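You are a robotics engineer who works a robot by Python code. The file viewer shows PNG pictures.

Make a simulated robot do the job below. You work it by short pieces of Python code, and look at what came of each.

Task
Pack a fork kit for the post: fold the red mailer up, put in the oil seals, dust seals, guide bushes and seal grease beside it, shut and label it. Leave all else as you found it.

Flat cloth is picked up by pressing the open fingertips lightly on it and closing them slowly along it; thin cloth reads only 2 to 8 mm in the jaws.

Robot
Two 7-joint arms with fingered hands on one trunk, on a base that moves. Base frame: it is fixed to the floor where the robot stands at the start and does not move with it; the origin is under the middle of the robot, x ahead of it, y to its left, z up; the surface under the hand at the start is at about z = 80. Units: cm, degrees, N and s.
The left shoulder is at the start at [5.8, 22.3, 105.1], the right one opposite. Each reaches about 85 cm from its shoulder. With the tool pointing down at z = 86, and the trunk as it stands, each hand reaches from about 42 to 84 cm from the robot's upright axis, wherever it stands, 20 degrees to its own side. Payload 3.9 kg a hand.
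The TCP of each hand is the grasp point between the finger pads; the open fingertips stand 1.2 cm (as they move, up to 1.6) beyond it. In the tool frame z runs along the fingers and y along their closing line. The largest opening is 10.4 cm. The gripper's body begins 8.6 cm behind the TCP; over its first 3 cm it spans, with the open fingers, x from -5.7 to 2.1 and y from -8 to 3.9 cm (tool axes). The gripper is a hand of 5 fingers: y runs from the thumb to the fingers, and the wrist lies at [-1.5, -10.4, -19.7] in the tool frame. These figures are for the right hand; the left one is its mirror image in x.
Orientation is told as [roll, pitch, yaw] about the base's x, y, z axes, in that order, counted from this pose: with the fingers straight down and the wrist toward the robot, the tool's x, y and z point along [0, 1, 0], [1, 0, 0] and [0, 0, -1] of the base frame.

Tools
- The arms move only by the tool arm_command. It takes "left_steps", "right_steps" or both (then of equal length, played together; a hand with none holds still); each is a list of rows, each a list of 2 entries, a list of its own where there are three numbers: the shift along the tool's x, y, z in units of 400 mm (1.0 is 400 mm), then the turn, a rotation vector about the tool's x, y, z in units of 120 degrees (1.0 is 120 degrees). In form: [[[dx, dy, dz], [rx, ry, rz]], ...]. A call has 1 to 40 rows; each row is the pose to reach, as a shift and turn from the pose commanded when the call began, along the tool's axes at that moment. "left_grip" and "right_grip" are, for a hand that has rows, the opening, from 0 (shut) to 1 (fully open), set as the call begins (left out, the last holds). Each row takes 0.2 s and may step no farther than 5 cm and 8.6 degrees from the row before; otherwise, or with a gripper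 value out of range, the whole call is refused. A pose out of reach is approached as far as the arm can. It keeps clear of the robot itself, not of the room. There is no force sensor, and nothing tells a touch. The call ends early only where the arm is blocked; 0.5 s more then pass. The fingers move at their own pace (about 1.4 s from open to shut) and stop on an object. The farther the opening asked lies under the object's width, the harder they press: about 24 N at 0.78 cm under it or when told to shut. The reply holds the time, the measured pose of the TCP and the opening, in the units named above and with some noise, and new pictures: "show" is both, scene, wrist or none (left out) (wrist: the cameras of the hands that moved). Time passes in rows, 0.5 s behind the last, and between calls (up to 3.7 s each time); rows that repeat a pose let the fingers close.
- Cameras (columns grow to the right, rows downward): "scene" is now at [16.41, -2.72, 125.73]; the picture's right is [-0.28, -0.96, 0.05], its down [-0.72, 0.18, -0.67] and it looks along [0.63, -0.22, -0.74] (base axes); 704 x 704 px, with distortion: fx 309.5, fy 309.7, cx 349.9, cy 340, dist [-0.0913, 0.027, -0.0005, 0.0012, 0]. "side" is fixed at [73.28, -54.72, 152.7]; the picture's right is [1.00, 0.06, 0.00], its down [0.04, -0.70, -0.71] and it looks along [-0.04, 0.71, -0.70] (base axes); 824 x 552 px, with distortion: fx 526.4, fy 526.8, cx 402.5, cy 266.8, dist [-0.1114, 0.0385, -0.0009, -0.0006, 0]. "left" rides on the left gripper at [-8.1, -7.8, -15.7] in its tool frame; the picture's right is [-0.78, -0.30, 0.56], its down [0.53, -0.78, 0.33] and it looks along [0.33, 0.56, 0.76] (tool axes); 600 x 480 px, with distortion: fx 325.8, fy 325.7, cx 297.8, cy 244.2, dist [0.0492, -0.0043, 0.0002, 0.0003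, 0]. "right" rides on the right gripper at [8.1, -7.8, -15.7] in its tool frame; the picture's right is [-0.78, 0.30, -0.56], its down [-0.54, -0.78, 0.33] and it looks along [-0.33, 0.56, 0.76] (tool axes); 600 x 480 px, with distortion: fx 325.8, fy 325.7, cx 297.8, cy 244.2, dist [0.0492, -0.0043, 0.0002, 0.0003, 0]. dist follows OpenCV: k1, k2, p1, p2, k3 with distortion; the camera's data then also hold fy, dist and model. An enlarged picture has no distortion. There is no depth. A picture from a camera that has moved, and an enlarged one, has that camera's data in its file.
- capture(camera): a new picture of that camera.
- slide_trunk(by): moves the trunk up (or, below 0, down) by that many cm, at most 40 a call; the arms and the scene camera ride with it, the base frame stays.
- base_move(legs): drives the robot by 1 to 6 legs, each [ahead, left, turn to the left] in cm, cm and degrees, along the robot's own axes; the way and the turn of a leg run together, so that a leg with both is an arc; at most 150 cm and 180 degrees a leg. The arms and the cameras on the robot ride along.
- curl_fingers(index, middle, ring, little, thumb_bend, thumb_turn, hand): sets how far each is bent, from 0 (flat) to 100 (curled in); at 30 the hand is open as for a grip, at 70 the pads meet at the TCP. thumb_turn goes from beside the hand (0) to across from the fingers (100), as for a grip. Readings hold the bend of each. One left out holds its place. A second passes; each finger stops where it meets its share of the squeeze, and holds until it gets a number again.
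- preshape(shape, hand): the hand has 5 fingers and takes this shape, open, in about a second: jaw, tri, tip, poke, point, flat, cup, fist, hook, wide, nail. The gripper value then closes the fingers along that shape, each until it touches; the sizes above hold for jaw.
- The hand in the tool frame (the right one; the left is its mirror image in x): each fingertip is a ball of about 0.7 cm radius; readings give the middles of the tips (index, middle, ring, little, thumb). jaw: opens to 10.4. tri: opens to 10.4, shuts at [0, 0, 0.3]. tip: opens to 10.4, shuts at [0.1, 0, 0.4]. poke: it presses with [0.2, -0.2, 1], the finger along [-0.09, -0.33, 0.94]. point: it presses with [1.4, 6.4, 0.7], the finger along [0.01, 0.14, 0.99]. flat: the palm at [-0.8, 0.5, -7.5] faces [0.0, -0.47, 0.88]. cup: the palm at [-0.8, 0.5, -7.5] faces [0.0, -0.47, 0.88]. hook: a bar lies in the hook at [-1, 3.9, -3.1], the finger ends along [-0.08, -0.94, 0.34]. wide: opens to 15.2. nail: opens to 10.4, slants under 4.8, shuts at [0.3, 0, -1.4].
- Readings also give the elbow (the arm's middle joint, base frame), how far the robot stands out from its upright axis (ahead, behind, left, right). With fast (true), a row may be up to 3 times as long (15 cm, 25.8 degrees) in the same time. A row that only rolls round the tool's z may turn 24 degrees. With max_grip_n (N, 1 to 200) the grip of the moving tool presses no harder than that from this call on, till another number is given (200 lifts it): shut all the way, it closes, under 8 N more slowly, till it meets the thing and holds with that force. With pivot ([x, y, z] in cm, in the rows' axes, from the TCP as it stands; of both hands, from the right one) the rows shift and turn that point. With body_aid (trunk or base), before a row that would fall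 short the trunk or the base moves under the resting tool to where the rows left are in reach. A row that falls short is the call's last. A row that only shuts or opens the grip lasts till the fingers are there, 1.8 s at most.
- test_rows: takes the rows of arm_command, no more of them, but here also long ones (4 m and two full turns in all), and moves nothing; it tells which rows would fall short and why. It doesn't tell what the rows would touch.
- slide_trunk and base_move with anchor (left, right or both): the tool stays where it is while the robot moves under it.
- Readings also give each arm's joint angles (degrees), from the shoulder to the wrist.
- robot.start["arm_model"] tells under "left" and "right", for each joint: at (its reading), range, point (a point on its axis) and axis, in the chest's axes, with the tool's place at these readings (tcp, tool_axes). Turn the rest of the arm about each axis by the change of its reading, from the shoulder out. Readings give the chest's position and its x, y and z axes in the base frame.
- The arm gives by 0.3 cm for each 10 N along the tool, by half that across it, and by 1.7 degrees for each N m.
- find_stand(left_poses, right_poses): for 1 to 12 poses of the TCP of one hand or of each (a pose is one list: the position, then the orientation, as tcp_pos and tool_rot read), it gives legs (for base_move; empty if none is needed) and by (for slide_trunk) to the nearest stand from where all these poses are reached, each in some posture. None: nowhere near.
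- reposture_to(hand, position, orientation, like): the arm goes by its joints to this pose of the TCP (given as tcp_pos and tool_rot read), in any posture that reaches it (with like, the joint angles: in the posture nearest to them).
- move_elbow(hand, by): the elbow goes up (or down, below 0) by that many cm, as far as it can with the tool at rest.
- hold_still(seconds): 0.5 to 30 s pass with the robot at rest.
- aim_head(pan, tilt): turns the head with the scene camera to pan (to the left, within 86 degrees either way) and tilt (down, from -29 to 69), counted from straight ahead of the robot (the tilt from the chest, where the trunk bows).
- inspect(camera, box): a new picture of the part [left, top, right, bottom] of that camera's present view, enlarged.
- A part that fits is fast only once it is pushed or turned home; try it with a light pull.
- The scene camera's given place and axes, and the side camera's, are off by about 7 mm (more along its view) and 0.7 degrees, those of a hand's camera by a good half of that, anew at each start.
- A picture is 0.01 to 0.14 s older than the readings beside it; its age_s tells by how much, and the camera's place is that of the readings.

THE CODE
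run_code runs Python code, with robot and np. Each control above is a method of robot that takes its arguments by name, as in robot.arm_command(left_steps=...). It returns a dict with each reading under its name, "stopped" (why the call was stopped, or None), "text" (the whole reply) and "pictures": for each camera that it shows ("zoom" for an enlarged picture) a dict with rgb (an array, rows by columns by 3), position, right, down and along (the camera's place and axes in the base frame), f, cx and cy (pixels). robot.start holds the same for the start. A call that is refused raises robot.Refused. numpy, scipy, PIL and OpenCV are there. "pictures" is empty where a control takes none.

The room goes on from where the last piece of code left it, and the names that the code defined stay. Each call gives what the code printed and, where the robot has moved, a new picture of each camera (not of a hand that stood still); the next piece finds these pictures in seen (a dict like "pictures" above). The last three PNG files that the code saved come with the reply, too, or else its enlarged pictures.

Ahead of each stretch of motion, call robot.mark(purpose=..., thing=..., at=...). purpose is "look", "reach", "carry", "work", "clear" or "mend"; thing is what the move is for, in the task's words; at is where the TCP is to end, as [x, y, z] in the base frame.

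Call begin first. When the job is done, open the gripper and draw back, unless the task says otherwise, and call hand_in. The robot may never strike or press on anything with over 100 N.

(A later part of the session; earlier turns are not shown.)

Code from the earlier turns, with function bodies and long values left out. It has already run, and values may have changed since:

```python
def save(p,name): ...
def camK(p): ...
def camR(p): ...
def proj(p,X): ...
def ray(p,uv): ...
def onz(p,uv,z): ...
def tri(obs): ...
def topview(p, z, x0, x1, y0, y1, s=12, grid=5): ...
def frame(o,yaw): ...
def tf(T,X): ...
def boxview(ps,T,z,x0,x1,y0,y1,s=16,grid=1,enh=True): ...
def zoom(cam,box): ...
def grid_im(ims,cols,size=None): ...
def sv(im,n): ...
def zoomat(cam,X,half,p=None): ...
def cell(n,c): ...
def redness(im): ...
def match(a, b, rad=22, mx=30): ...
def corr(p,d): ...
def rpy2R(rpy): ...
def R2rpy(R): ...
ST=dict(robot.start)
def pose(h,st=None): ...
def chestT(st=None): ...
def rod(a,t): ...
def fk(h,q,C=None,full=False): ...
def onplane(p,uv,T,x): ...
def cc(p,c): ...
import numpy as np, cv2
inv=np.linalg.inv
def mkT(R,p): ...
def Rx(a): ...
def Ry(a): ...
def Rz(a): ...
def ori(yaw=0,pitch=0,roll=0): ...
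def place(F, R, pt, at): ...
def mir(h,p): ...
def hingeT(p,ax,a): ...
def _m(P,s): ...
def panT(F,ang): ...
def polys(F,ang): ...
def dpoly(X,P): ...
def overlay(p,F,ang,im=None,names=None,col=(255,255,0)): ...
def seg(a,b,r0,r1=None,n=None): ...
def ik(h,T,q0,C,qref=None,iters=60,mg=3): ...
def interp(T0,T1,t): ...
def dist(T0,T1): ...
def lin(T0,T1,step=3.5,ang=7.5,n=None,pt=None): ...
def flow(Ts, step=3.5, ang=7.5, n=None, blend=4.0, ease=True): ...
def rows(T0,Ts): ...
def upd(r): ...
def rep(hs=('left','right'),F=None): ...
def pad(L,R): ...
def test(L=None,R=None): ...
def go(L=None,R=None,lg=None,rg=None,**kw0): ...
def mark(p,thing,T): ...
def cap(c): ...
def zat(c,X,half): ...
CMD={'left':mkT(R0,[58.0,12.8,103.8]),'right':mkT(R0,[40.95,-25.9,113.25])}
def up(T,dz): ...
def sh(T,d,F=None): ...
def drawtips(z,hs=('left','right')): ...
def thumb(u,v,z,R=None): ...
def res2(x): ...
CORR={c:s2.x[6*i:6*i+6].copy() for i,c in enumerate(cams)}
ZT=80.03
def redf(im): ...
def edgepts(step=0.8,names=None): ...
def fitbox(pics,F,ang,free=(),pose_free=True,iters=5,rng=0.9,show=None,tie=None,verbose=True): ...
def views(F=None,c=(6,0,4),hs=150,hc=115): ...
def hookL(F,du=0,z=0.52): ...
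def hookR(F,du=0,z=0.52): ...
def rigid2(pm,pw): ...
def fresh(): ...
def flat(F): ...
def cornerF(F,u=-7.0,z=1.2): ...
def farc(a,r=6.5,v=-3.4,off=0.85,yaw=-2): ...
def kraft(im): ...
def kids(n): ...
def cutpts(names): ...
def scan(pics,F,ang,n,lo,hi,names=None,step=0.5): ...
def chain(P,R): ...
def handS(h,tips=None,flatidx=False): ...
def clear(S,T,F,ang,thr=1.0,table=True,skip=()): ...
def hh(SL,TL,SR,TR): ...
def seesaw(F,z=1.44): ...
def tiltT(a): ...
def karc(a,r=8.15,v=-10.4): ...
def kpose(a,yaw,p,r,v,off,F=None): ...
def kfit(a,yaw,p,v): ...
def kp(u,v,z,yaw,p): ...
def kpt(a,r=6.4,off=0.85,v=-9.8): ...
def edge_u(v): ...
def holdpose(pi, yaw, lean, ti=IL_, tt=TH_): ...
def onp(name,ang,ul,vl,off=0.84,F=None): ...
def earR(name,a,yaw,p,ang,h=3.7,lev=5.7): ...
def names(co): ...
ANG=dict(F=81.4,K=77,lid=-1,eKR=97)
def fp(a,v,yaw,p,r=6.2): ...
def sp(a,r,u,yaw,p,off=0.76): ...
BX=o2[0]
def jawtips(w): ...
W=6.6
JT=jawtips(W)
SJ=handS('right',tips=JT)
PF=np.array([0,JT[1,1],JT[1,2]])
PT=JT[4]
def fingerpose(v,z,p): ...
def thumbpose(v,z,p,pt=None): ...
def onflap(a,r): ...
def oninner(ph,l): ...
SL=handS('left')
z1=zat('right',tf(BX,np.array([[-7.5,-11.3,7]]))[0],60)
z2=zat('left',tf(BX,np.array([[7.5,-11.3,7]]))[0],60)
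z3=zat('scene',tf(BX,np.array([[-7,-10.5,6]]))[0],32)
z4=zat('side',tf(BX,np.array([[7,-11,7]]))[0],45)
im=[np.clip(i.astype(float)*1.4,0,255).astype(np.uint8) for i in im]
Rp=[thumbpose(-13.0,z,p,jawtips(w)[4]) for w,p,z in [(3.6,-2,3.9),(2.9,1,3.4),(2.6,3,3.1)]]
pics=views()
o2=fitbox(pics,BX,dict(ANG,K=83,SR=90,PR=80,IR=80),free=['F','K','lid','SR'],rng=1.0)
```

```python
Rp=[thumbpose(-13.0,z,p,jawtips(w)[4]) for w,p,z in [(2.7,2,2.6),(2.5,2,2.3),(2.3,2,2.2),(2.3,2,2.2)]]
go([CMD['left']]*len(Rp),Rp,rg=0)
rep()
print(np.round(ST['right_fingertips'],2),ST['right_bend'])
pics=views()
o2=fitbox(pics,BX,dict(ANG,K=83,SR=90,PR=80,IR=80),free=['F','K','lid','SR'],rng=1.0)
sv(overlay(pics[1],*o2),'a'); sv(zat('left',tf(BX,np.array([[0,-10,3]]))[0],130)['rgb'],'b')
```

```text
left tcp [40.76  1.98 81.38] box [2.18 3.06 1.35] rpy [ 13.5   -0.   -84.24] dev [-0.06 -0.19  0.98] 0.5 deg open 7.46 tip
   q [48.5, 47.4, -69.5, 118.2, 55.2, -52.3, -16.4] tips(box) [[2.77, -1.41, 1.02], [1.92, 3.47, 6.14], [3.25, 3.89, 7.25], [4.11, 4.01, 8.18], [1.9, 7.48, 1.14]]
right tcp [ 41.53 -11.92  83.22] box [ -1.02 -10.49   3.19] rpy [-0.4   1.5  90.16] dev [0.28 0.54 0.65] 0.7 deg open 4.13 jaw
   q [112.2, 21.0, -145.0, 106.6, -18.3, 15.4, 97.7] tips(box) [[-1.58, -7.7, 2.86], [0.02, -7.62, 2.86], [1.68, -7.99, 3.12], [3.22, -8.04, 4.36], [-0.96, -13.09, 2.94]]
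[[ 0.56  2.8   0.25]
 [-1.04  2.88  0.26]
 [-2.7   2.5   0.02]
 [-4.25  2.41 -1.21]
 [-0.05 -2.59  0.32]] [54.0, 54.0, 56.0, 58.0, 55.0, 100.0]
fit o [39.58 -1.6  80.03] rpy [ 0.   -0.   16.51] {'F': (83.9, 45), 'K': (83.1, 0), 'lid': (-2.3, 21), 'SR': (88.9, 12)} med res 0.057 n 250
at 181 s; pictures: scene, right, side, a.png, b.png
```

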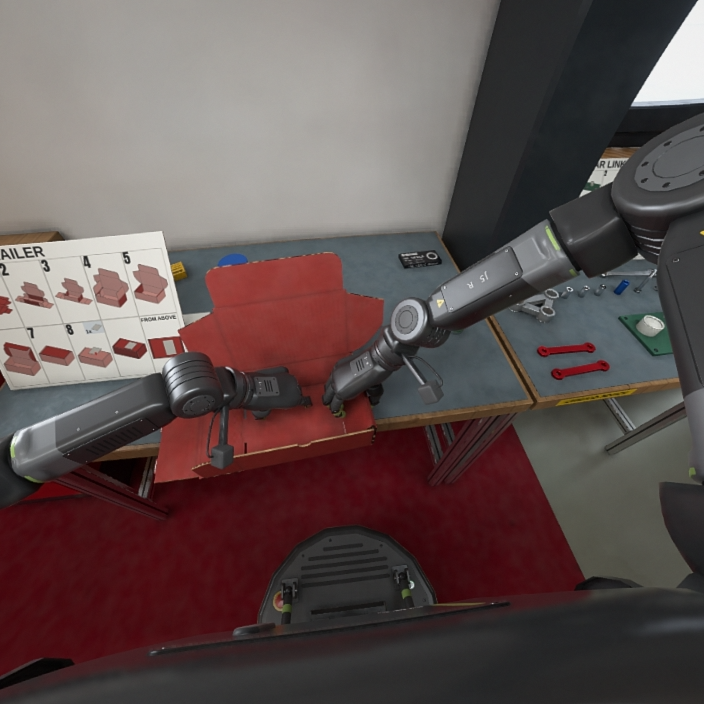

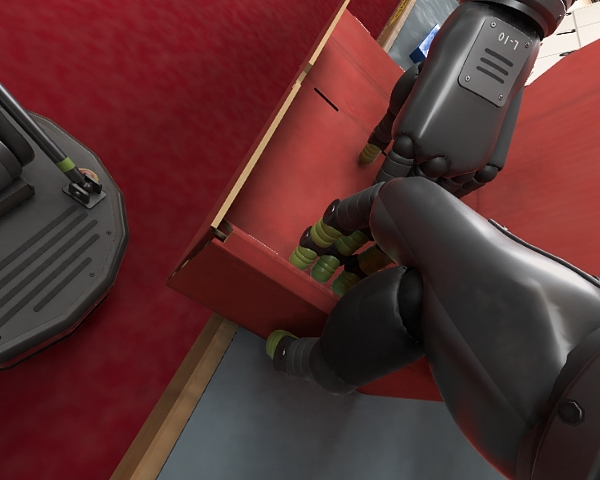

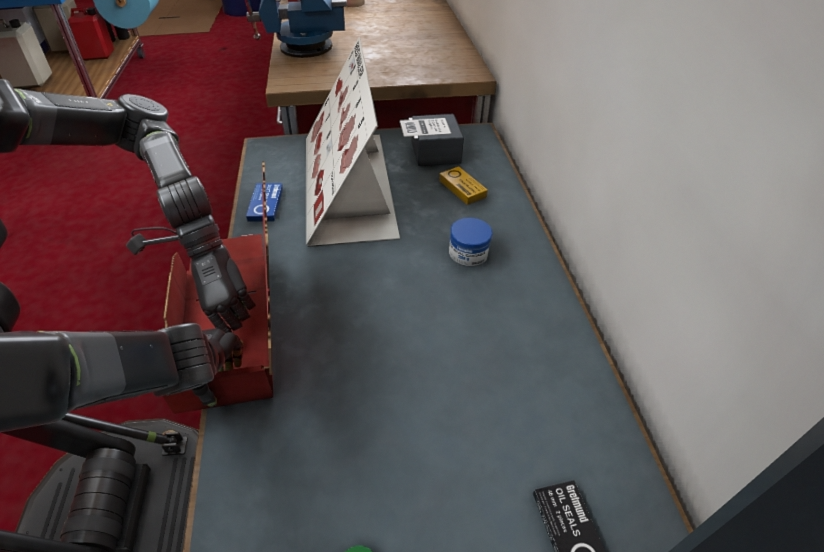

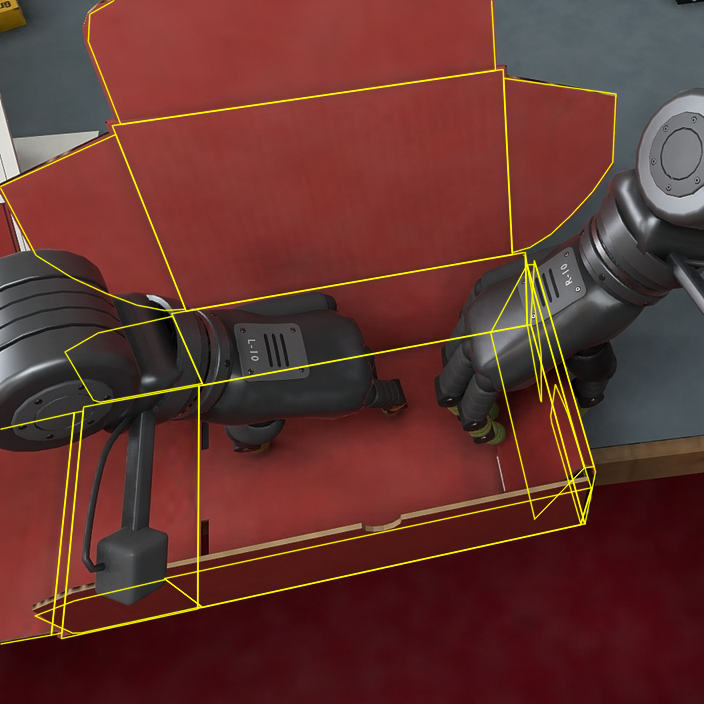

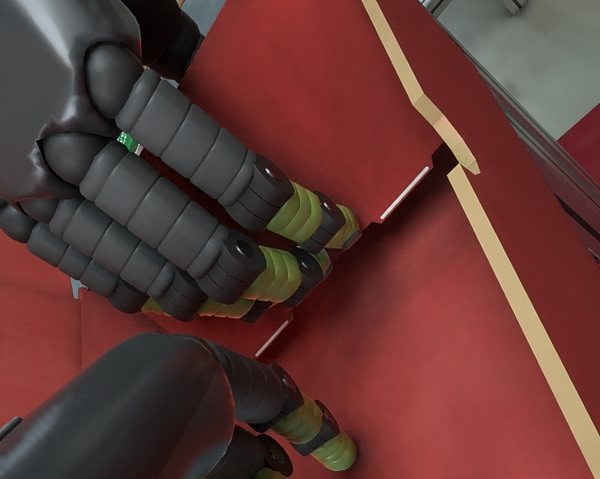

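```python
BX=o2[0]; ANG.update(F=83.9,K=83,lid=-2.2,SR=89,PR=75,IR=75,eFR=91,eKR=92)
def enh(i,g=1.5): return np.clip(i.astype(float)*g,0,255).astype(np.uint8)
z1=zat('right',tf(BX,np.array([[-7.5,-11.3,7]]))[0],50); z3=zat('scene',tf(BX,np.array([[-6,-10,5]]))[0],32); z4=zat('side',tf(BX,np.array([[7,-11,6]]))[0],42)
z2=zat('left',tf(BX,np.array([[6,-10,5]]))[0],70)
sv(np.concatenate([enh(z1['rgb']),enh(z2['rgb'])],1),'a')
sv(np.concatenate([cv2.resize(enh(z3['rgb'],1.7),(552,552)),enh(z4['rgb'],1.9)],1),'b')
zl=cc(zat('left',tf(BX,np.array([[0,-10,3]]))[0],130),'left')
sv(overlay(zl,BX,ANG,names=['IR','PR','base','F']),'c')
```

```text
Traceback (most recent call last):
  File "code99", line 6, in <module>
    sv(np.concatenate([cv2.resize(enh(z3['rgb'],1.7),(552,552)),enh(z4['rgb'],1.9)],1),'b')
       ~~~~~~~~~~~~~~^^^^^^^^^^^^^^^^^^^^^^^^^^^^^^^^^^^^^^^^^^^^^^^^^^^^^^^^^^^^^^^^^
ValueError: all the input array dimensions except for the concatenation axis must match exactly, but along dimension 0, the array at index 0 has size 552 and the array at index 1 has size 549
at 181 s; pictures: a.png
```

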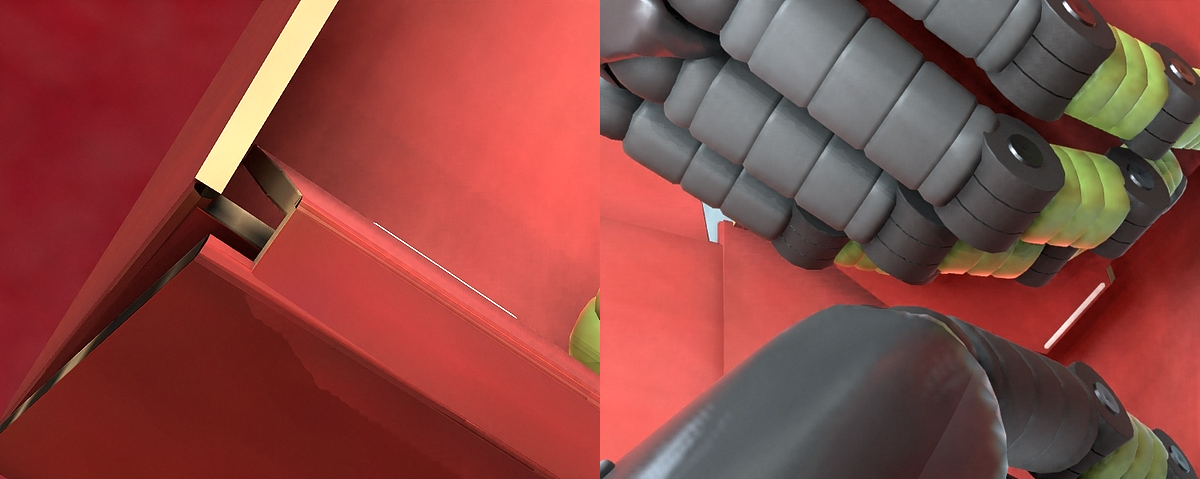

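```python
sv(np.concatenate([cv2.resize(enh(z3['rgb'],1.7),(549,549)),enh(z4['rgb'],1.9)],1),'a')
zl=zat('left',tf(BX,np.array([[0,-10,3]]))[0],130)
print(zl.keys(), CORR.keys())
sv(overlay(zl,BX,ANG,names=['IR','PR','base','F']),'b')
z1=zat('right',tf(BX,np.array([[-7.5,-11.3,7]]))[0],50)
sv(overlay(z1,BX,ANG,names=['IR','PR','SR','F','eFR']),'c')
```

```text
dict_keys(['position', 'right', 'down', 'along', 'f', 'cx', 'cy', 'age_s', 'rgb']) dict_keys(['side', 'scene', 'left', 'right'])
at 181 s; pictures: a.png, b.png, c.png
```

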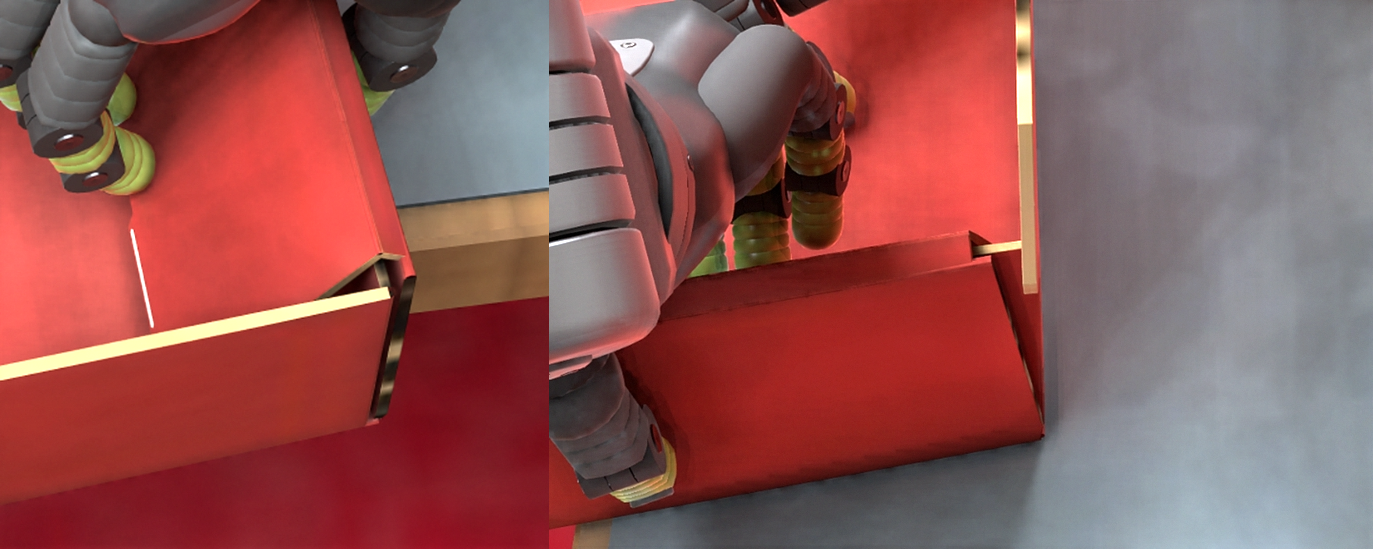

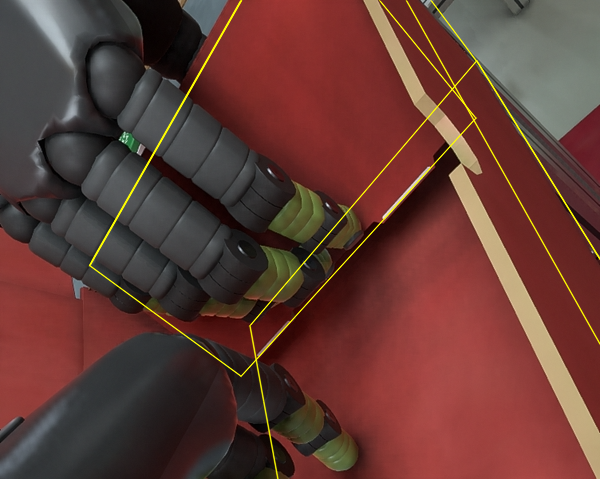

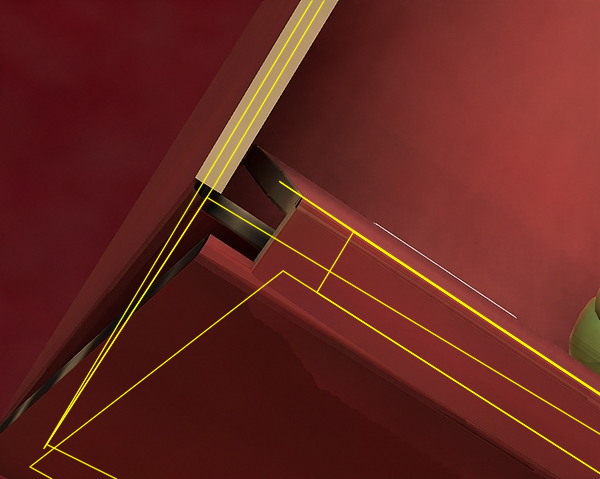

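```python
r=robot.test_rows(right_steps=[[[0,0,0],[0,0,0]]])
print(r['text'])
k=[x for x in r if 'right fingertips' in x][0]
X=np.array(r[k]); print(np.round(tf(inv(BX),X),2))
print(np.round(tf(inv(BX)@CMD['right'],ST['right_fingertips']),2))
print(np.round(tf(inv(BX)@pose('right'),ST['right_fingertips']),2))
for d in ([0,-0.5,0],[0,-1.5,0],[0,0,-0.5]):
    T_=sh(CMD['right'],d); r=test(None,[T_])
print(ST['right_joint angles'],ST['right_elbow'],ST['chest position'])
def bar(z,seed,rad=60):
    g=z['rgb'].astype(int); m=(g.min(2)>150)
    n,lab=cv2.connectedComponents(m.astype(np.uint8))
    ys,xs=np.nonzero(m); i=np.argmin((xs-seed[0])**2+(ys-seed[1])**2); ys,xs=np.nonzero(lab==lab[ys[i],xs[i]])
    P_=np.c_[xs,ys].astype(float); c=P_.mean(0); u_=np.linalg.svd(P_-c,full_matrices=False)[2][0]; t=(P_-c)@u_
    return c,c+u_*t.min(),c+u_*t.max()
bl=bar(zl,(405,193)); print(bl)
bs=bar(z3,(180,355)); print(bs)
print(tri([(zl,bl[0]),(z3,bs[0])]))
```

```text
every row is in reach
right fingertips at the last pose, as now bent (base frame): [[40.0, -9.9, 82.1], [41.6, -9.4, 82.1], [43.3, -9.2, 82.5], [44.8, -8.8, 83.7], [42.1, -14.9, 82.3]]
[[ -1.95  -8.08   2.07]
 [ -0.27  -8.05   2.07]
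 [  1.41  -8.34   2.47]
 [  2.96  -8.39   3.67]
 [ -1.36 -13.47   2.27]]
[[ -1.9   -8.2    2.19]
 [ -0.3   -8.12   2.18]
 [  1.36  -8.5    2.43]
 [  2.91  -8.55   3.67]
 [ -1.3  -13.59   2.31]]
[[ -1.62  -7.66   2.86]
 [ -0.02  -7.57   2.86]
 [  1.64  -7.95   3.12]
 [  3.18  -8.     4.36]
 [ -1.   -13.05   2.94]]
every row is in reach
right fingertips at the last pose, as now bent (base frame): [[40.2, -10.4, 82.1], [41.8, -9.8, 82.1], [43.4, -9.7, 82.5], [45.0, -9.3, 83.7], [42.3, -15.4, 82.3]]
every row is in reach
right fingertips at the last pose, as now bent (base frame): [[40.5, -11.4, 82.2], [42.1, -10.8, 82.2], [43.7, -10.6, 82.5], [45.2, -10.2, 83.7], [42.6, -16.4, 82.4]]
every row is in reach
right fingertips at the last pose, as now bent (base frame): [[40.0, -9.9, 81.6], [41.6, -9.4, 81.6], [43.3, -9.2, 82.0], [44.8, -8.8, 83.2], [42.1, -14.9, 81.8]]
[112.2, 21.0, -145.0, 106.6, -18.3, 15.4, 97.7] [40.83, -40.42, 125.92] [1.85, -13.79, 117.29]
(array([405.92, 192.38]), array([429., 167.]), array([382.79, 217.81]))
(array([181.42, 354.84]), array([168.47, 294.9 ]), array([195.05, 417.99]))
(array([37.82, -9.8 , 81.99]), [0.031395542540061515, 0.031395542540064915])
at 181 s; pictures: scene, side
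```

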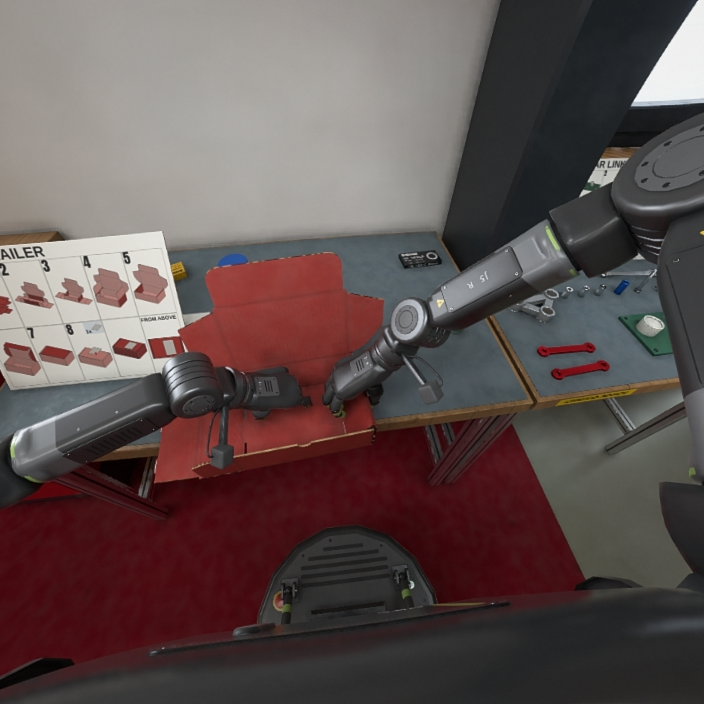

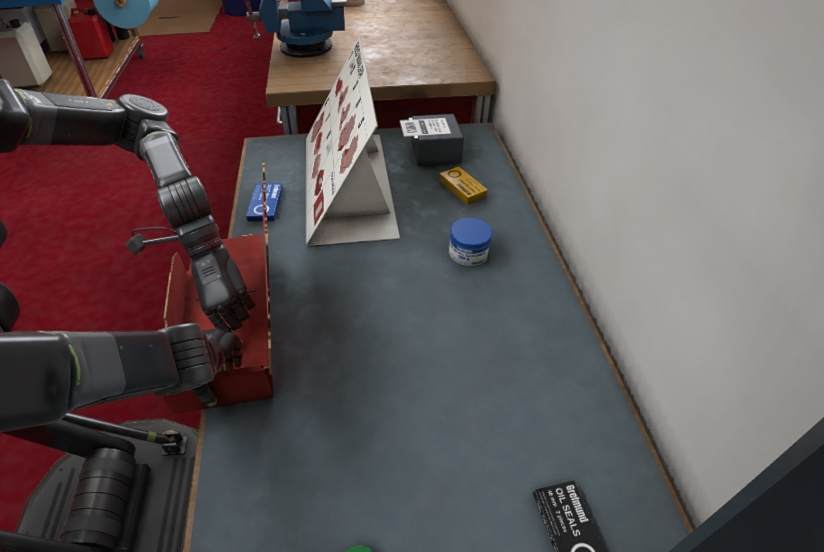

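```python
def tabpos():
    zl=zat('left',tf(BX,np.array([[-4,-8.5,1.5]]))[0],70); zs=zat('scene',tf(BX,np.array([[-4,-8.5,1.5]]))[0],28)
    X0=tf(BX,np.array([TABG])); 
    bl=bar(zl,proj(zl,X0)[0]); bs=bar(zs,proj(zs,X0)[0])
    X,e=tri([(zl,bl[0]),(zs,bs[0])]); X=tf(inv(BX),X[None])[0]
    print('tab',np.round(X,2),np.round(e,2),'len px',round(np.linalg.norm(bl[1]-bl[2])),round(np.linalg.norm(bs[1]-bs[2])))
    return X,zl,zs
TABG=[-4,-7.4,1.9]
X,zl,zs=tabpos()
T1=sh(CMD['right'],[0,-0.42,0.1])
go([CMD['left']]*2,[T1]*2)
rep()
print(np.round(ST['right_fingertips'],2),ST['right_bend'])
X,zl,zs=tabpos()
pics=views()
o2=fitbox(pics,BX,ANG,free=['F','K','lid','SR'],rng=0.7)
sv(np.concatenate([enh(zl['rgb']),cv2.resize(enh(zs['rgb']),(479,479))[:zl['rgb'].shape[0]]],1) if zl['rgb'].shape[0]==479 else zl['rgb'],'a')
```

```text
tab [-4.   -7.37  1.95] [0.03 0.03] len px 128 144
left tcp [40.75  1.99 81.39] box [2.15 3.11 1.36] rpy [ 13.5   -0.1  -84.31] dev [-0.07 -0.18  0.99] 0.5 deg open 7.45 tip
   q [48.5, 47.4, -69.5, 118.2, 55.2, -52.3, -16.3] tips(box) [[2.73, -1.35, 1.04], [1.89, 3.53, 6.15], [3.22, 3.95, 7.26], [4.08, 4.07, 8.19], [1.87, 7.53, 1.14]]
right tcp [ 41.54 -12.12  83.32] box [ -1.1  -10.64   3.29] rpy [-0.4   1.4  90.09] dev [0.24 0.77 0.65] 0.7 deg open 4.13 jaw
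   q [112.2, 21.7, -145.0, 106.6, -18.4, 15.8, 97.2] tips(box) [[-1.71, -7.68, 2.8], [0.05, -7.71, 2.76], [1.62, -7.85, 3.27], [3.13, -8.2, 4.47], [-1.14, -13.07, 3.13]]
[[ 0.6   2.98  0.41]
 [-1.16  2.94  0.46]
 [-2.73  2.79 -0.03]
 [-4.25  2.41 -1.21]
 [ 0.04 -2.42  0.22]] [53.0, 52.0, 54.0, 58.0, 56.0, 100.0]
tab [-4.01 -7.43  1.91] [0.03 0.03] len px 128 143
fit o [39.6  -1.59 80.03] rpy [ 0.   -0.   16.59] {'F': (83.7, 46), 'K': (82.7, 7), 'lid': (-1.4, 25), 'SR': (89.0, 12)} med res 0.069 n 275
at 182 s; pictures: scene, side, a.png
```

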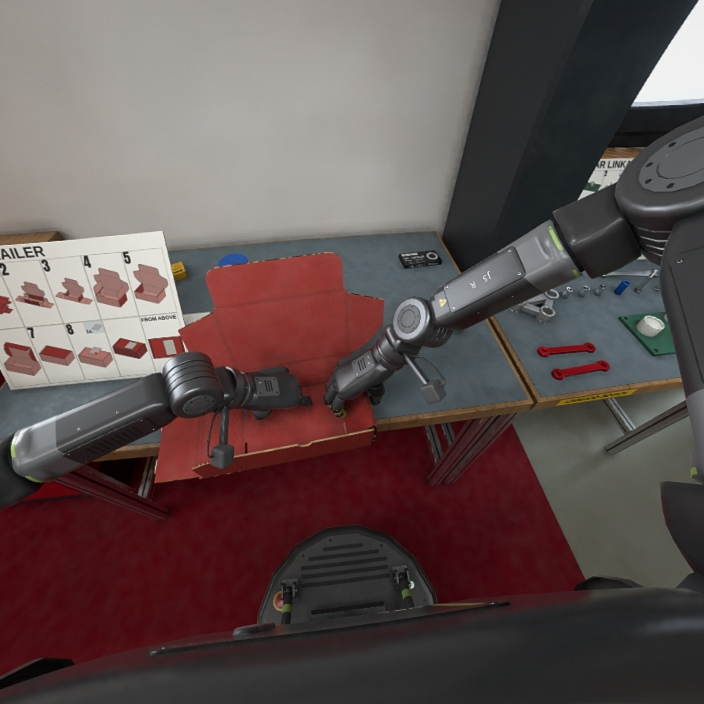

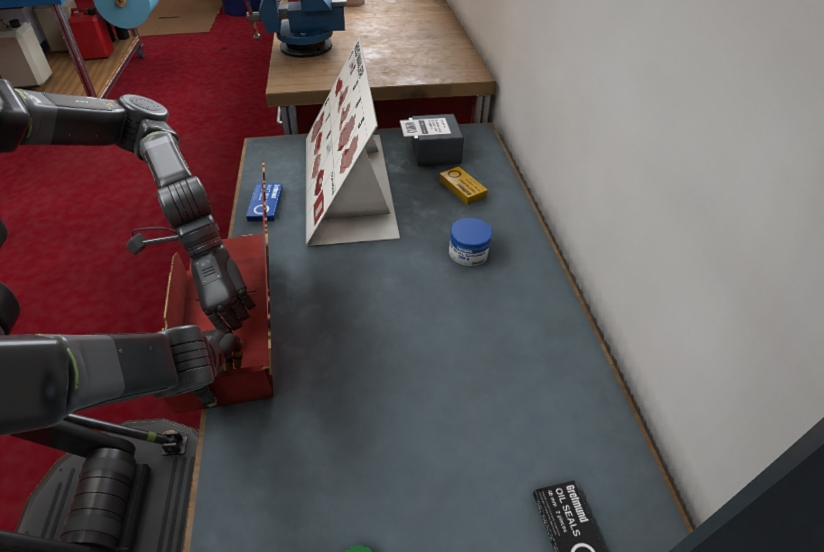

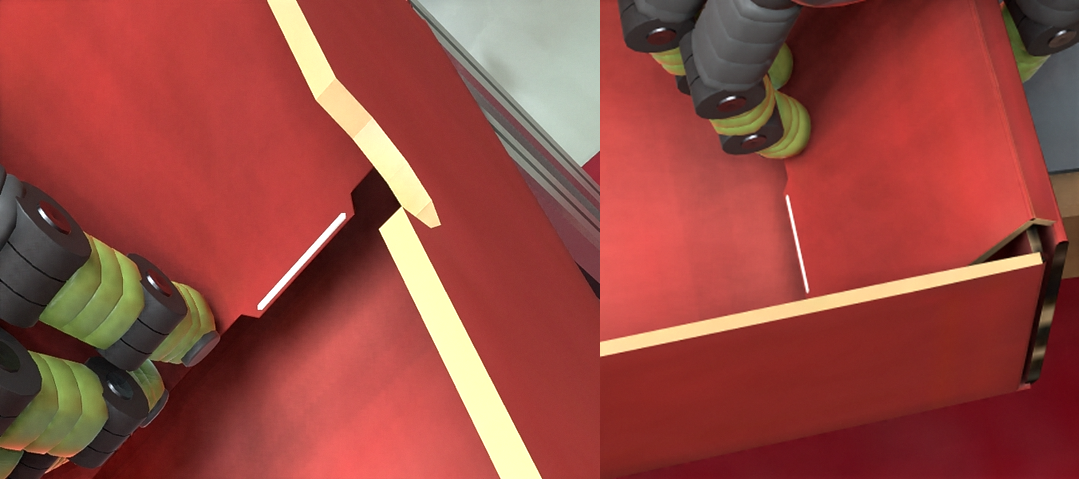

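```python
zs=zat('scene',tf(BX,np.array([[-7.4,-11.6,7.6]]))[0],12); zr=zat('right',tf(BX,np.array([[-7.4,-11.6,7.6]]))[0],30); zd=zat('side',tf(BX,np.array([[7.4,-11.6,7.6]]))[0],14)
for nm,z,u in (('scene',zs,-7.39),('right',zr,-7.39),('side',zd,7.39)):
    print(nm,np.round(tf(inv(BX),z['position'][None]),1),z['rgb'].shape)
    for pr in (30,45,60,75,90,105):
        A=dict(ANG,PR=pr,IR=148-pr); TT=panT(BX,A)
        a=proj(z,tf(TT['PR'],np.array([[u,-19.837,0.0],[u,-20.431,0.0]])))
        b=proj(z,tf(TT['IR'],np.array([[u,-20.431,0.0],[u*0.994,-21.431,0.0]])))
        print(pr,np.round(a[1]-a[0]),np.round(b[1]-b[0]))
sv(enh(zs['rgb'],1.6),'a'); sv(enh(zr['rgb'],1.9),'b'); sv(enh(zd['rgb'],2.0),'c')
```

```text
scene [[-28.1  -2.9  57.1]] (704, 704, 3)
30 [-21. -14.] [-50.  36.]
45 [-31.  -9.] [-50.  36.]
60 [-40.  -2.] [-49.  36.]
75 [-46.   4.] [-49.  36.]
90 [-48.  10.] [-49.  36.]
105 [-48.  15.] [-49.  36.]
right [[ -9.9 -18.5  19.2]] (479, 600, 3)
30 [ 69. -80.] [-23. -18.]
45 [ 71. -93.] [-22. -17.]
60 [  68. -100.] [-22. -17.]
75 [ 60. -99.] [-21. -16.]
90 [ 49. -92.] [-20. -17.]
105 [ 34. -78.] [-19. -18.]
side [[ 17.6 -59.5  72.2]] (549, 824, 3)
30 [-10. -52.] [9. 5.]
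45 [ -9. -57.] [9. 5.]
60 [ -7. -58.] [9. 5.]
75 [ -4. -54.] [9. 5.]
90 [ -2. -48.] [9. 5.]
105 [  1. -38.] [9. 5.]
at 182 s; pictures: a.png, b.png, c.png
```

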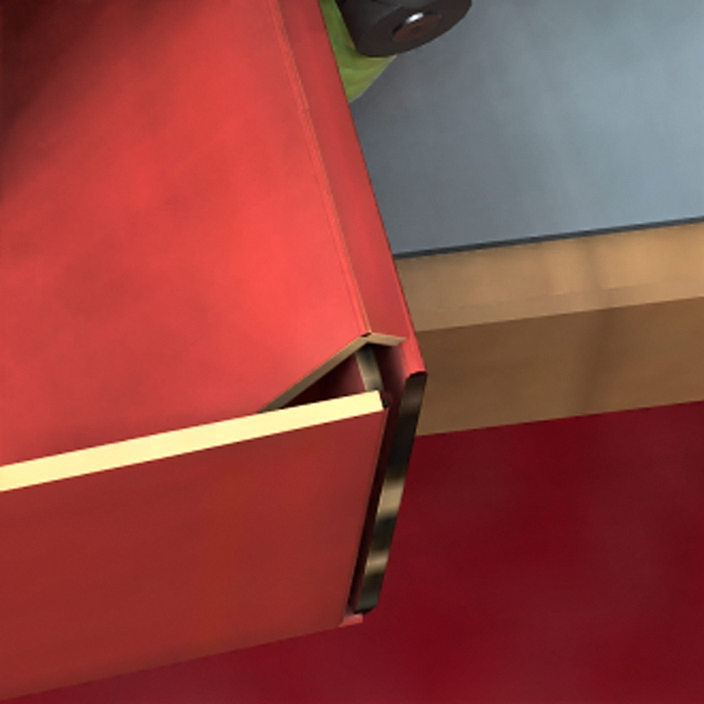

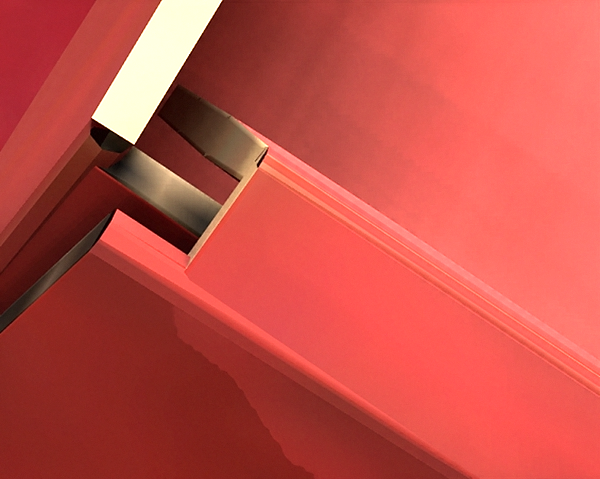

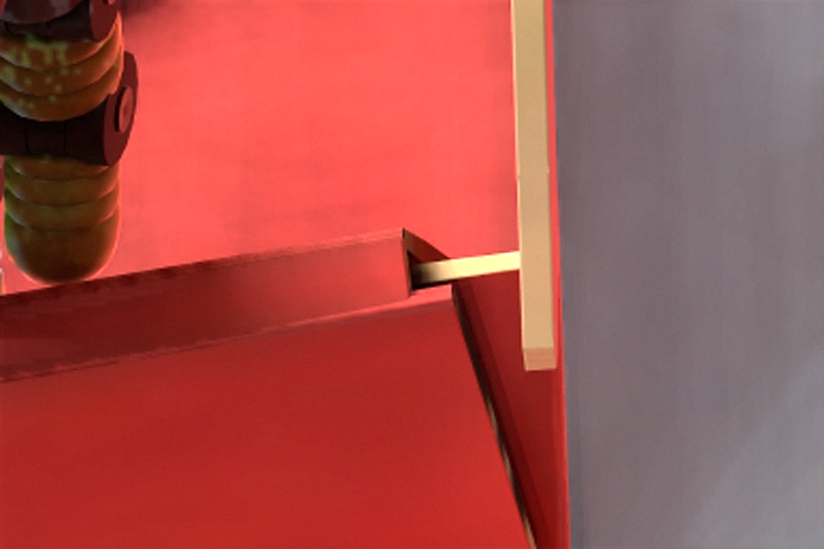

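```python
BX=frame([39.58,-1.59,ZT],16.52)
def fpose(u,v,z,yaw,p,pt=None): return place(BX,ori(yaw,p),PF if pt is None else pt,[u,v,z])
rel=[sh(CMD['right'],[0.1,0.9,0.9]),fpose(-1.3,-6.3,5.6,90,-6),fpose(-1.3,-5.8,8.2,90,-14),fpose(-1.3,-7.2,10.4,90,-22),fpose(-1.3,-10.0,12.4,90,-29),fpose(-1.0,-14.0,13.8,91,-34)]
IX=JT[0]
k=[rel[-1],fpose(2.5,-20.3,14.2,94,-35,IX),fpose(11.8,-20.6,14.2,102,-35,IX),fpose(11.8,-14.3,14.2,104,-35,IX)]
toK=flow(k,n=7,blend=2.5)
pushK=[fpose(u,-14.3,14.2,104,-35,IX) for u in (10.0,8.9,8.6,9.2,9.9,10.8)]
Aop=dict(ANG,SR=60,PR=25,IR=60)
q=np.array(ST['right_joint angles']); C=chestT(); TLm=pose('left')
for i,T_ in enumerate(rel+toK+pushK):
    q,e=ik('right',T_,q,C)[:2]
    A=Aop if i<len(rel)+len(toK)+1 else dict(Aop,K=90,lid=-1.5)
    print(np.round(tf(inv(BX)@T_,np.array([IX,PT])),1).tolist(),clear(SJ,T_,BX,A,thr=0.8) if i>=4 else '',hh(SL,TLm,SJ,T_),np.round(q),round(float(e),2))
Rall=rel+toK+pushK
r=test([CMD['left']]*len(Rall),Rall)
```

```text
[[-1.8, -6.5, 2.8], [-1.3, -14.6, 3.2]]  1.8 [ 109.   27. -138.  107.  -42.   20.  119.] 0.0
[[-1.9, -6.3, 5.6], [-1.3, -14.4, 4.9]]  2.5 [ 100.   38. -123.  108.  -50.   28.  120.] 0.0
[[-1.9, -5.8, 8.2], [-1.3, -13.7, 6.4]]  2.7 [  91.   45. -112.  108.  -48.   33.  114.] 0.0
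[[-1.9, -7.2, 10.4], [-1.3, -14.8, 7.5]]  5.0 [  83.   51. -101.  107.  -42.   38.  104.] 0.0
[[-1.9, -10.0, 12.4], [-1.3, -17.2, 8.6]] {'f0:IR': -0.2, 'f1:IR': -0.2, 'f2:IR': 0.2, 'thumb:PR': 0.6, 'thumb:IR': 0.6} 8.4 [ 76.  56. -93. 104. -33.  44.  94.] 0.0
[[-1.6, -14.0, 13.8], [-0.9, -20.8, 9.4]] {} 12.5 [ 72.  59. -88.  99. -26.  54.  86.] 0.0
[[-0.4, -15.9, 13.9], [0.4, -22.6, 9.5]] {} 14.2 [ 71.  59. -87.  94. -26.  59.  85.] 0.0
[[1.7, -18.9, 14.1], [2.7, -25.6, 9.6]] {} 17.2 [ 72.  56. -85.  84. -25.  68.  82.] 0.0
[[4.8, -20.4, 14.2], [6.1, -27.0, 9.6]] {} 18.9 [ 73.  50. -85.  71. -24.  77.  80.] 0.0
[[8.3, -20.5, 14.2], [10.0, -27.0, 9.6]] {} 19.8 [ 76.  40. -86.  55. -24.  87.  78.] 0.0
[[11.5, -19.6, 14.2], [13.5, -26.0, 9.6]] {} 19.7 [ 78.  28. -89.  34. -23.  97.  73.] 0.0
[[11.8, -16.0, 14.2], [13.9, -22.3, 9.6]] {} 16.5 [ 79.  25. -91.  36. -22.  94.  74.] 0.0
[[11.8, -14.3, 14.2], [14.0, -20.6, 9.6]] {'f0:wR': 0.7} 15.1 [ 79.  24. -91.  37. -21.  92.  75.] 0.0
[[10.0, -14.3, 14.2], [12.2, -20.6, 9.6]] {'f0:wR': -1.0, 'f1:wR': 0.4} 14.4 [ 79.  29. -92.  47. -21.  87.  76.] 0.0
[[8.9, -14.3, 14.2], [11.1, -20.6, 9.6]] {'f0:wR': 0.2} 14.0 [ 79.  32. -92.  53. -21.  85.  77.] 0.0
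[[8.6, -14.3, 14.2], [10.8, -20.6, 9.6]] {'f0:wR': -0.1} 13.9 [ 79.  33. -91.  54. -21.  84.  77.] 0.0
[[9.2, -14.3, 14.2], [11.4, -20.6, 9.6]] {'f0:wR': 0.5} 14.1 [ 79.  31. -91.  51. -21.  86.  77.] 0.0
[[9.9, -14.3, 14.2], [12.1, -20.6, 9.6]] {} 14.3 [ 79.  30. -91.  48. -21.  87.  76.] 0.0
[[10.8, -14.3, 14.2], [13.0, -20.6, 9.6]] {} 14.6 [ 79.  27. -92.  43. -21.  89.  76.] 0.0
every row is in reach
left fingertips at the last pose, as now bent (base frame): [[42.5, -1.9, 80.1], [40.4, 2.6, 85.2], [41.5, 3.4, 86.4], [42.4, 3.8, 87.3], [39.2, 6.5, 80.2]]
right fingertips at the last pose, as now bent (base frame): [[54.5, -13.0, 93.7], [55.9, -12.0, 93.8], [57.5, -11.6, 94.0], [59.3, -11.6, 94.8], [57.3, -16.5, 90.9]]
at 182 s; pictures: scene, side
```

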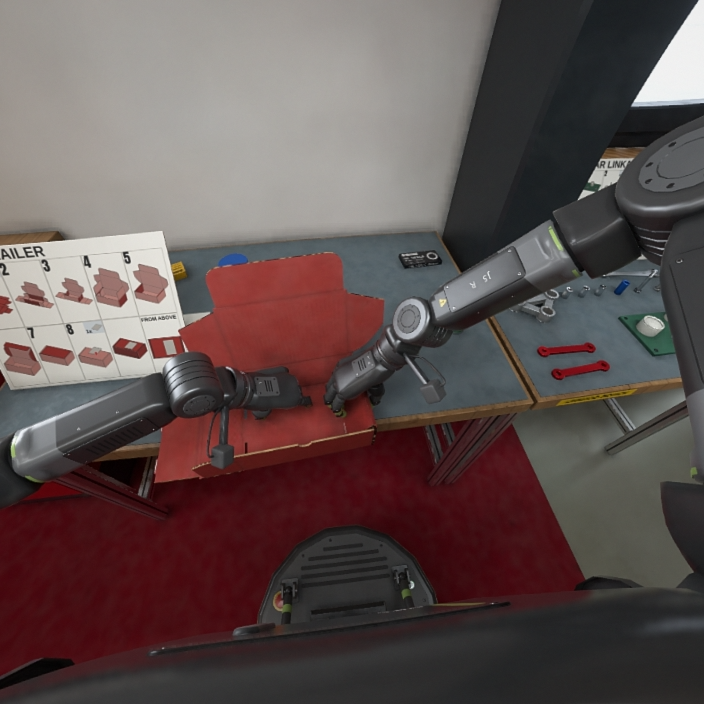

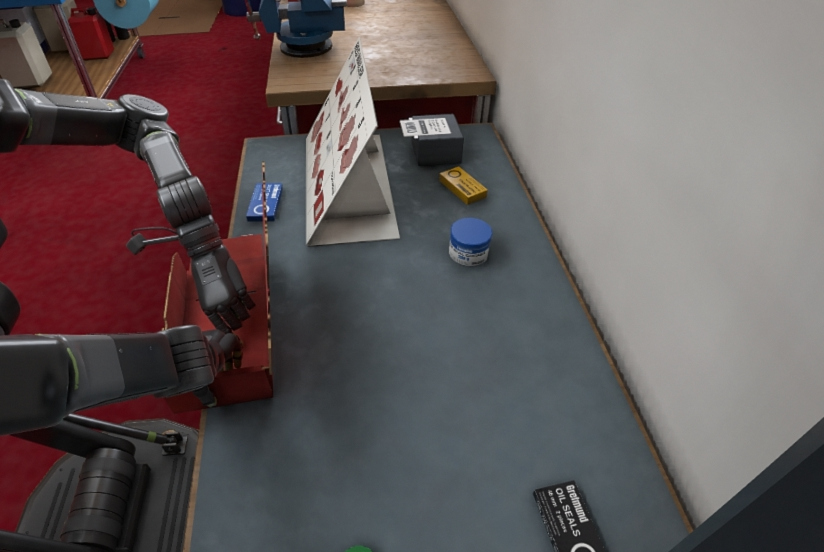

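```python
mark('mend','right inner flap: let it up to stand the long walls upright first',rel[-1])
go([CMD['left']]*len(rel),rel,rg=W/10.4)
rep()
pics=views()
for sr,pr,ir in [(62,25,60),(75,35,55)]:
    o2=fitbox(pics,BX,dict(ANG,SR=sr,PR=pr,IR=ir),free=['F','K','lid','SR','IR'],rng=1.3)
sv(overlay(pics[0],*o2),'a'); sv(overlay(pics[1],*o2),'b')
sv(enh(zat('scene',tf(BX,np.array([[-7.4,-13,7.6]]))[0],32)['rgb']),'c')
```

```text
left tcp [40.71  1.92 81.48] box [2.08 3.04 1.45] rpy [ 13.5   -0.2  -84.42] dev [-0.13 -0.24  1.08] 0.6 deg open 7.79 tip
   q [48.4, 47.7, -69.4, 118.2, 55.6, -51.8, -16.7] tips(box) [[2.64, -1.26, 1.06], [1.82, 3.48, 6.24], [3.16, 3.89, 7.35], [4.02, 4.01, 8.28], [1.87, 7.62, 1.15]]
right tcp [ 43.64 -18.68  91.92] box [ -0.97 -17.54  11.89] rpy [  0.   -33.7   90.88] dev [-0.03  0.13 -0.19] 0.3 deg open 6.52 jaw
   q [92.6, 56.4, -117.1, 99.8, -7.9, 48.8, 71.1] tips(box) [[-1.59, -14.0, 13.81], [0.05, -14.01, 13.83], [1.7, -14.0, 14.05], [3.21, -14.62, 15.21], [-0.91, -20.87, 9.35]]
fit o [39.58 -1.62 80.03] rpy [ 0.   -0.   16.46] {'F': (84.0, 46), 'K': (82.0, 11), 'lid': (-0.7, 19), 'SR': (65.7, 16), 'IR': (59.3, 12)} med res 0.052 n 279
fit o [39.61 -1.62 80.03] rpy [ 0.   -0.   16.58] {'F': (83.8, 46), 'K': (81.9, 14), 'lid': (-0.3, 21), 'SR': (65.8, 16), 'IR': (72.2, 12)} med res 0.055 n 291
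at 184 s; pictures: scene, right, left, side, a.png, b.png, c.png
```

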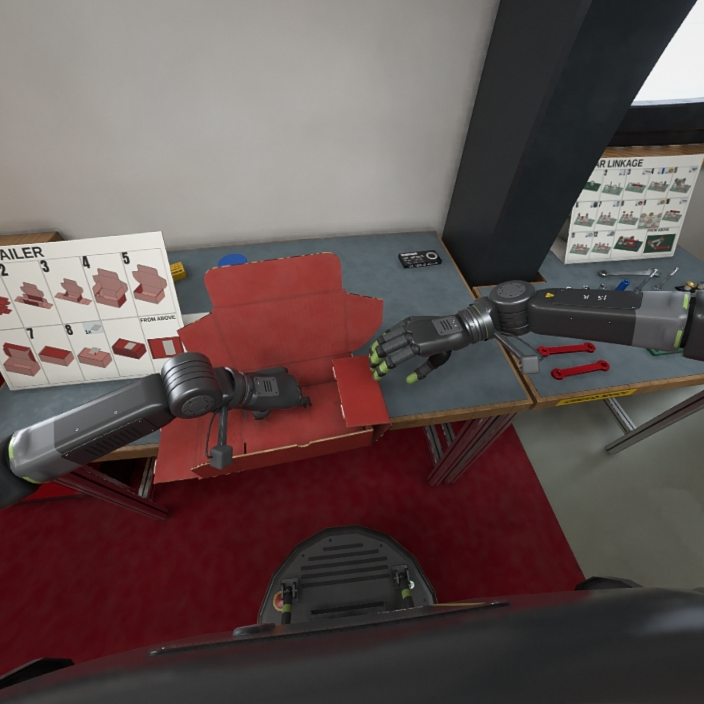

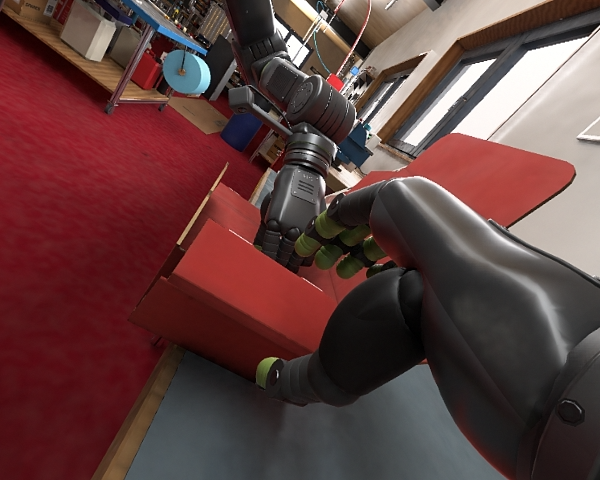

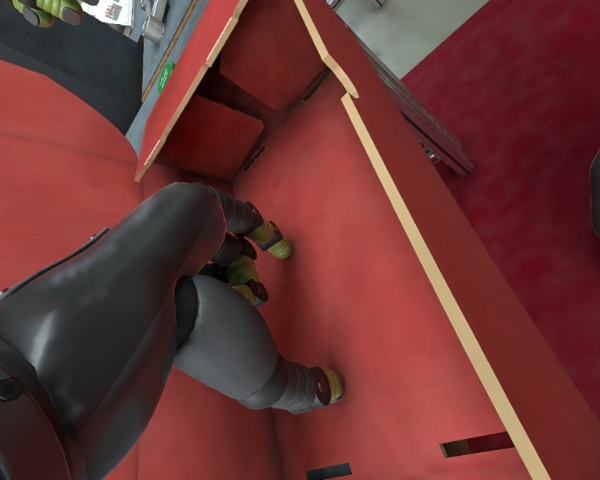

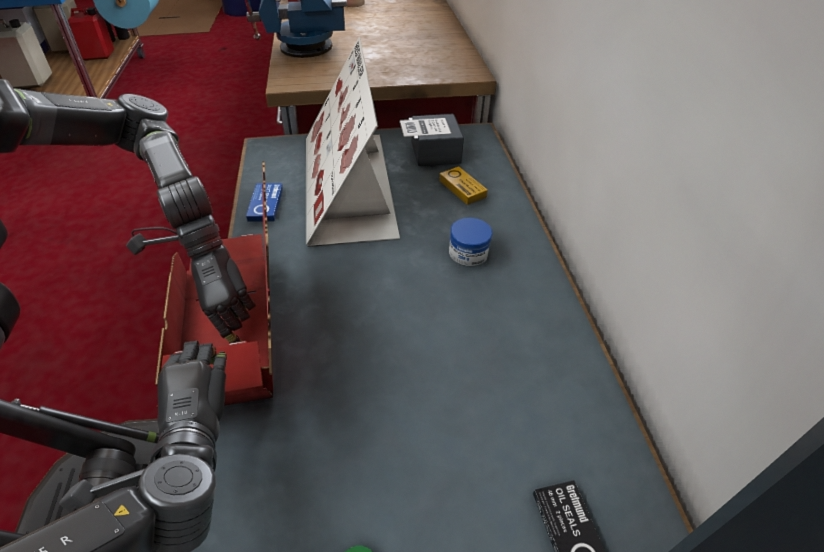

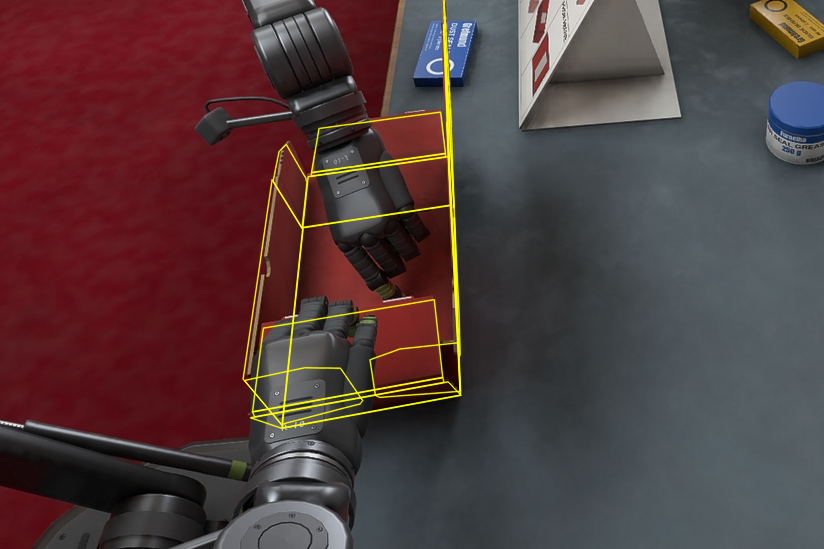

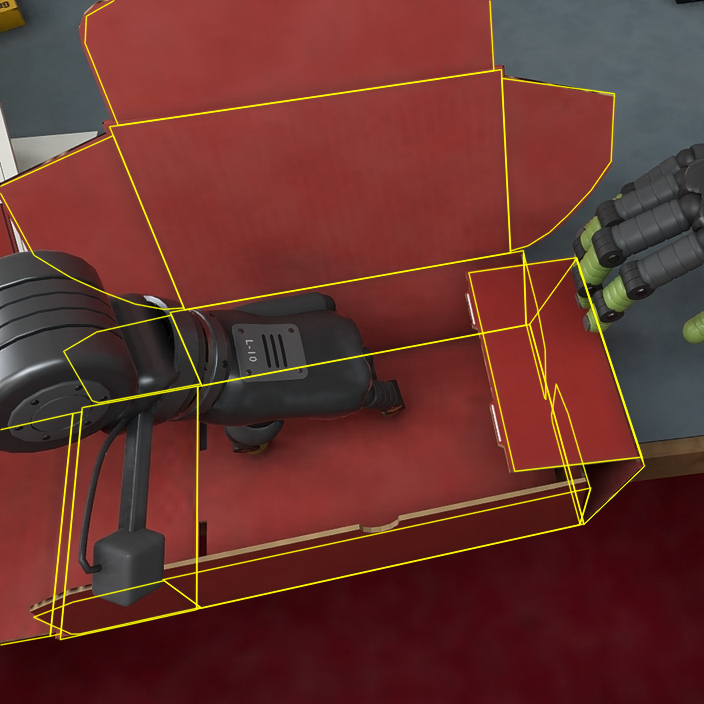

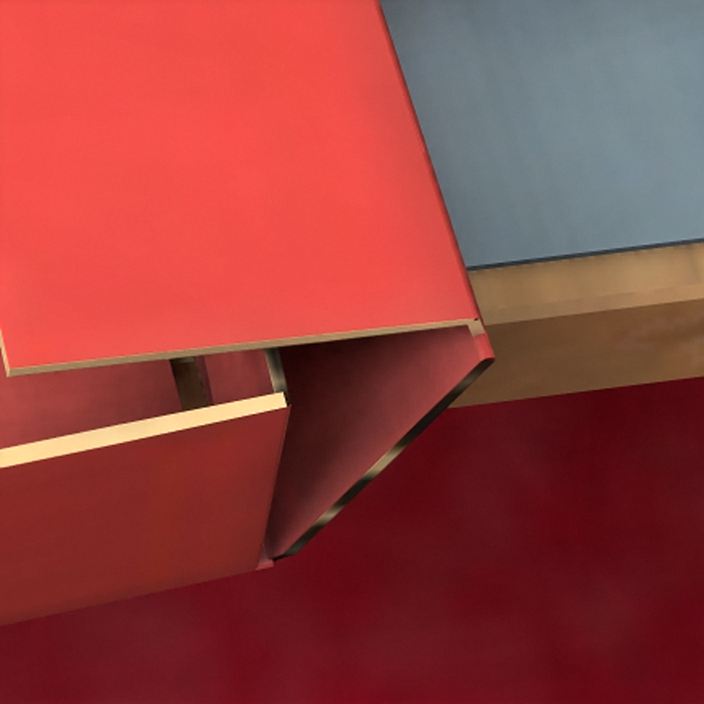

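```python
ANG.update(SR=66,PR=36,IR=71,K=82,lid=-0.5,F=84)
Rall=toK+pushK[:3]
for T_ in Rall: print(clear(SJ,T_,BX,ANG,thr=0.8))
mark('mend','back wall of the mailer: stand it upright',pushK[2])
go([CMD['left']]*len(Rall),Rall)
rep()
pics=views()
o2=fitbox(pics,BX,dict(ANG,K=89,lid=0),free=['F','K','lid'],rng=1.0)
sv(overlay(pics[0],*o2),'a'); sv(overlay(pics[1],*o2),'b')
```

```text
{}
{}
{}
{}
{}
{}
{'f0:wR': 0.7}
{'f0:wR': -1.0, 'f1:wR': 0.4}
{'f0:wR': -0.1, 'f1:wR': -0.7}
{'f0:wR': 0.2, 'f1:wR': -1.0}
left tcp [40.73  1.97 81.47] box [2.11 3.09 1.44] rpy [ 13.4   -0.1  -84.52] dev [-0.09 -0.19  1.07] 0.5 deg open 7.62 tip
   q [48.2, 47.6, -69.6, 118.0, 55.5, -51.7, -16.9] tips(box) [[2.7, -1.43, 1.03], [1.87, 3.51, 6.23], [3.2, 3.92, 7.34], [4.07, 4.04, 8.27], [1.82, 7.69, 1.18]]
right tcp [ 54.35 -15.44  92.44] box [ 10.22 -17.48  12.41] rpy [ -0.2  -34.9  103.98] dev [0.17 0.18 0.03] 0.2 deg open 6.5 jaw
   q [87.9, 30.9, -113.6, 54.9, -3.8, 81.2, 68.2] tips(box) [[8.82, -14.21, 14.4], [10.42, -13.85, 14.42], [12.03, -13.48, 14.65], [13.64, -13.76, 15.8], [11.02, -20.65, 9.8]]
fit o [39.58 -1.66 80.03] rpy [-0.   -0.   16.49] {'F': (84.2, 44), 'K': (90.0, 1), 'lid': (-2.2, 0)} med res 0.039 n 298
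at 187 s; pictures: scene, right, side, a.png, b.png
```

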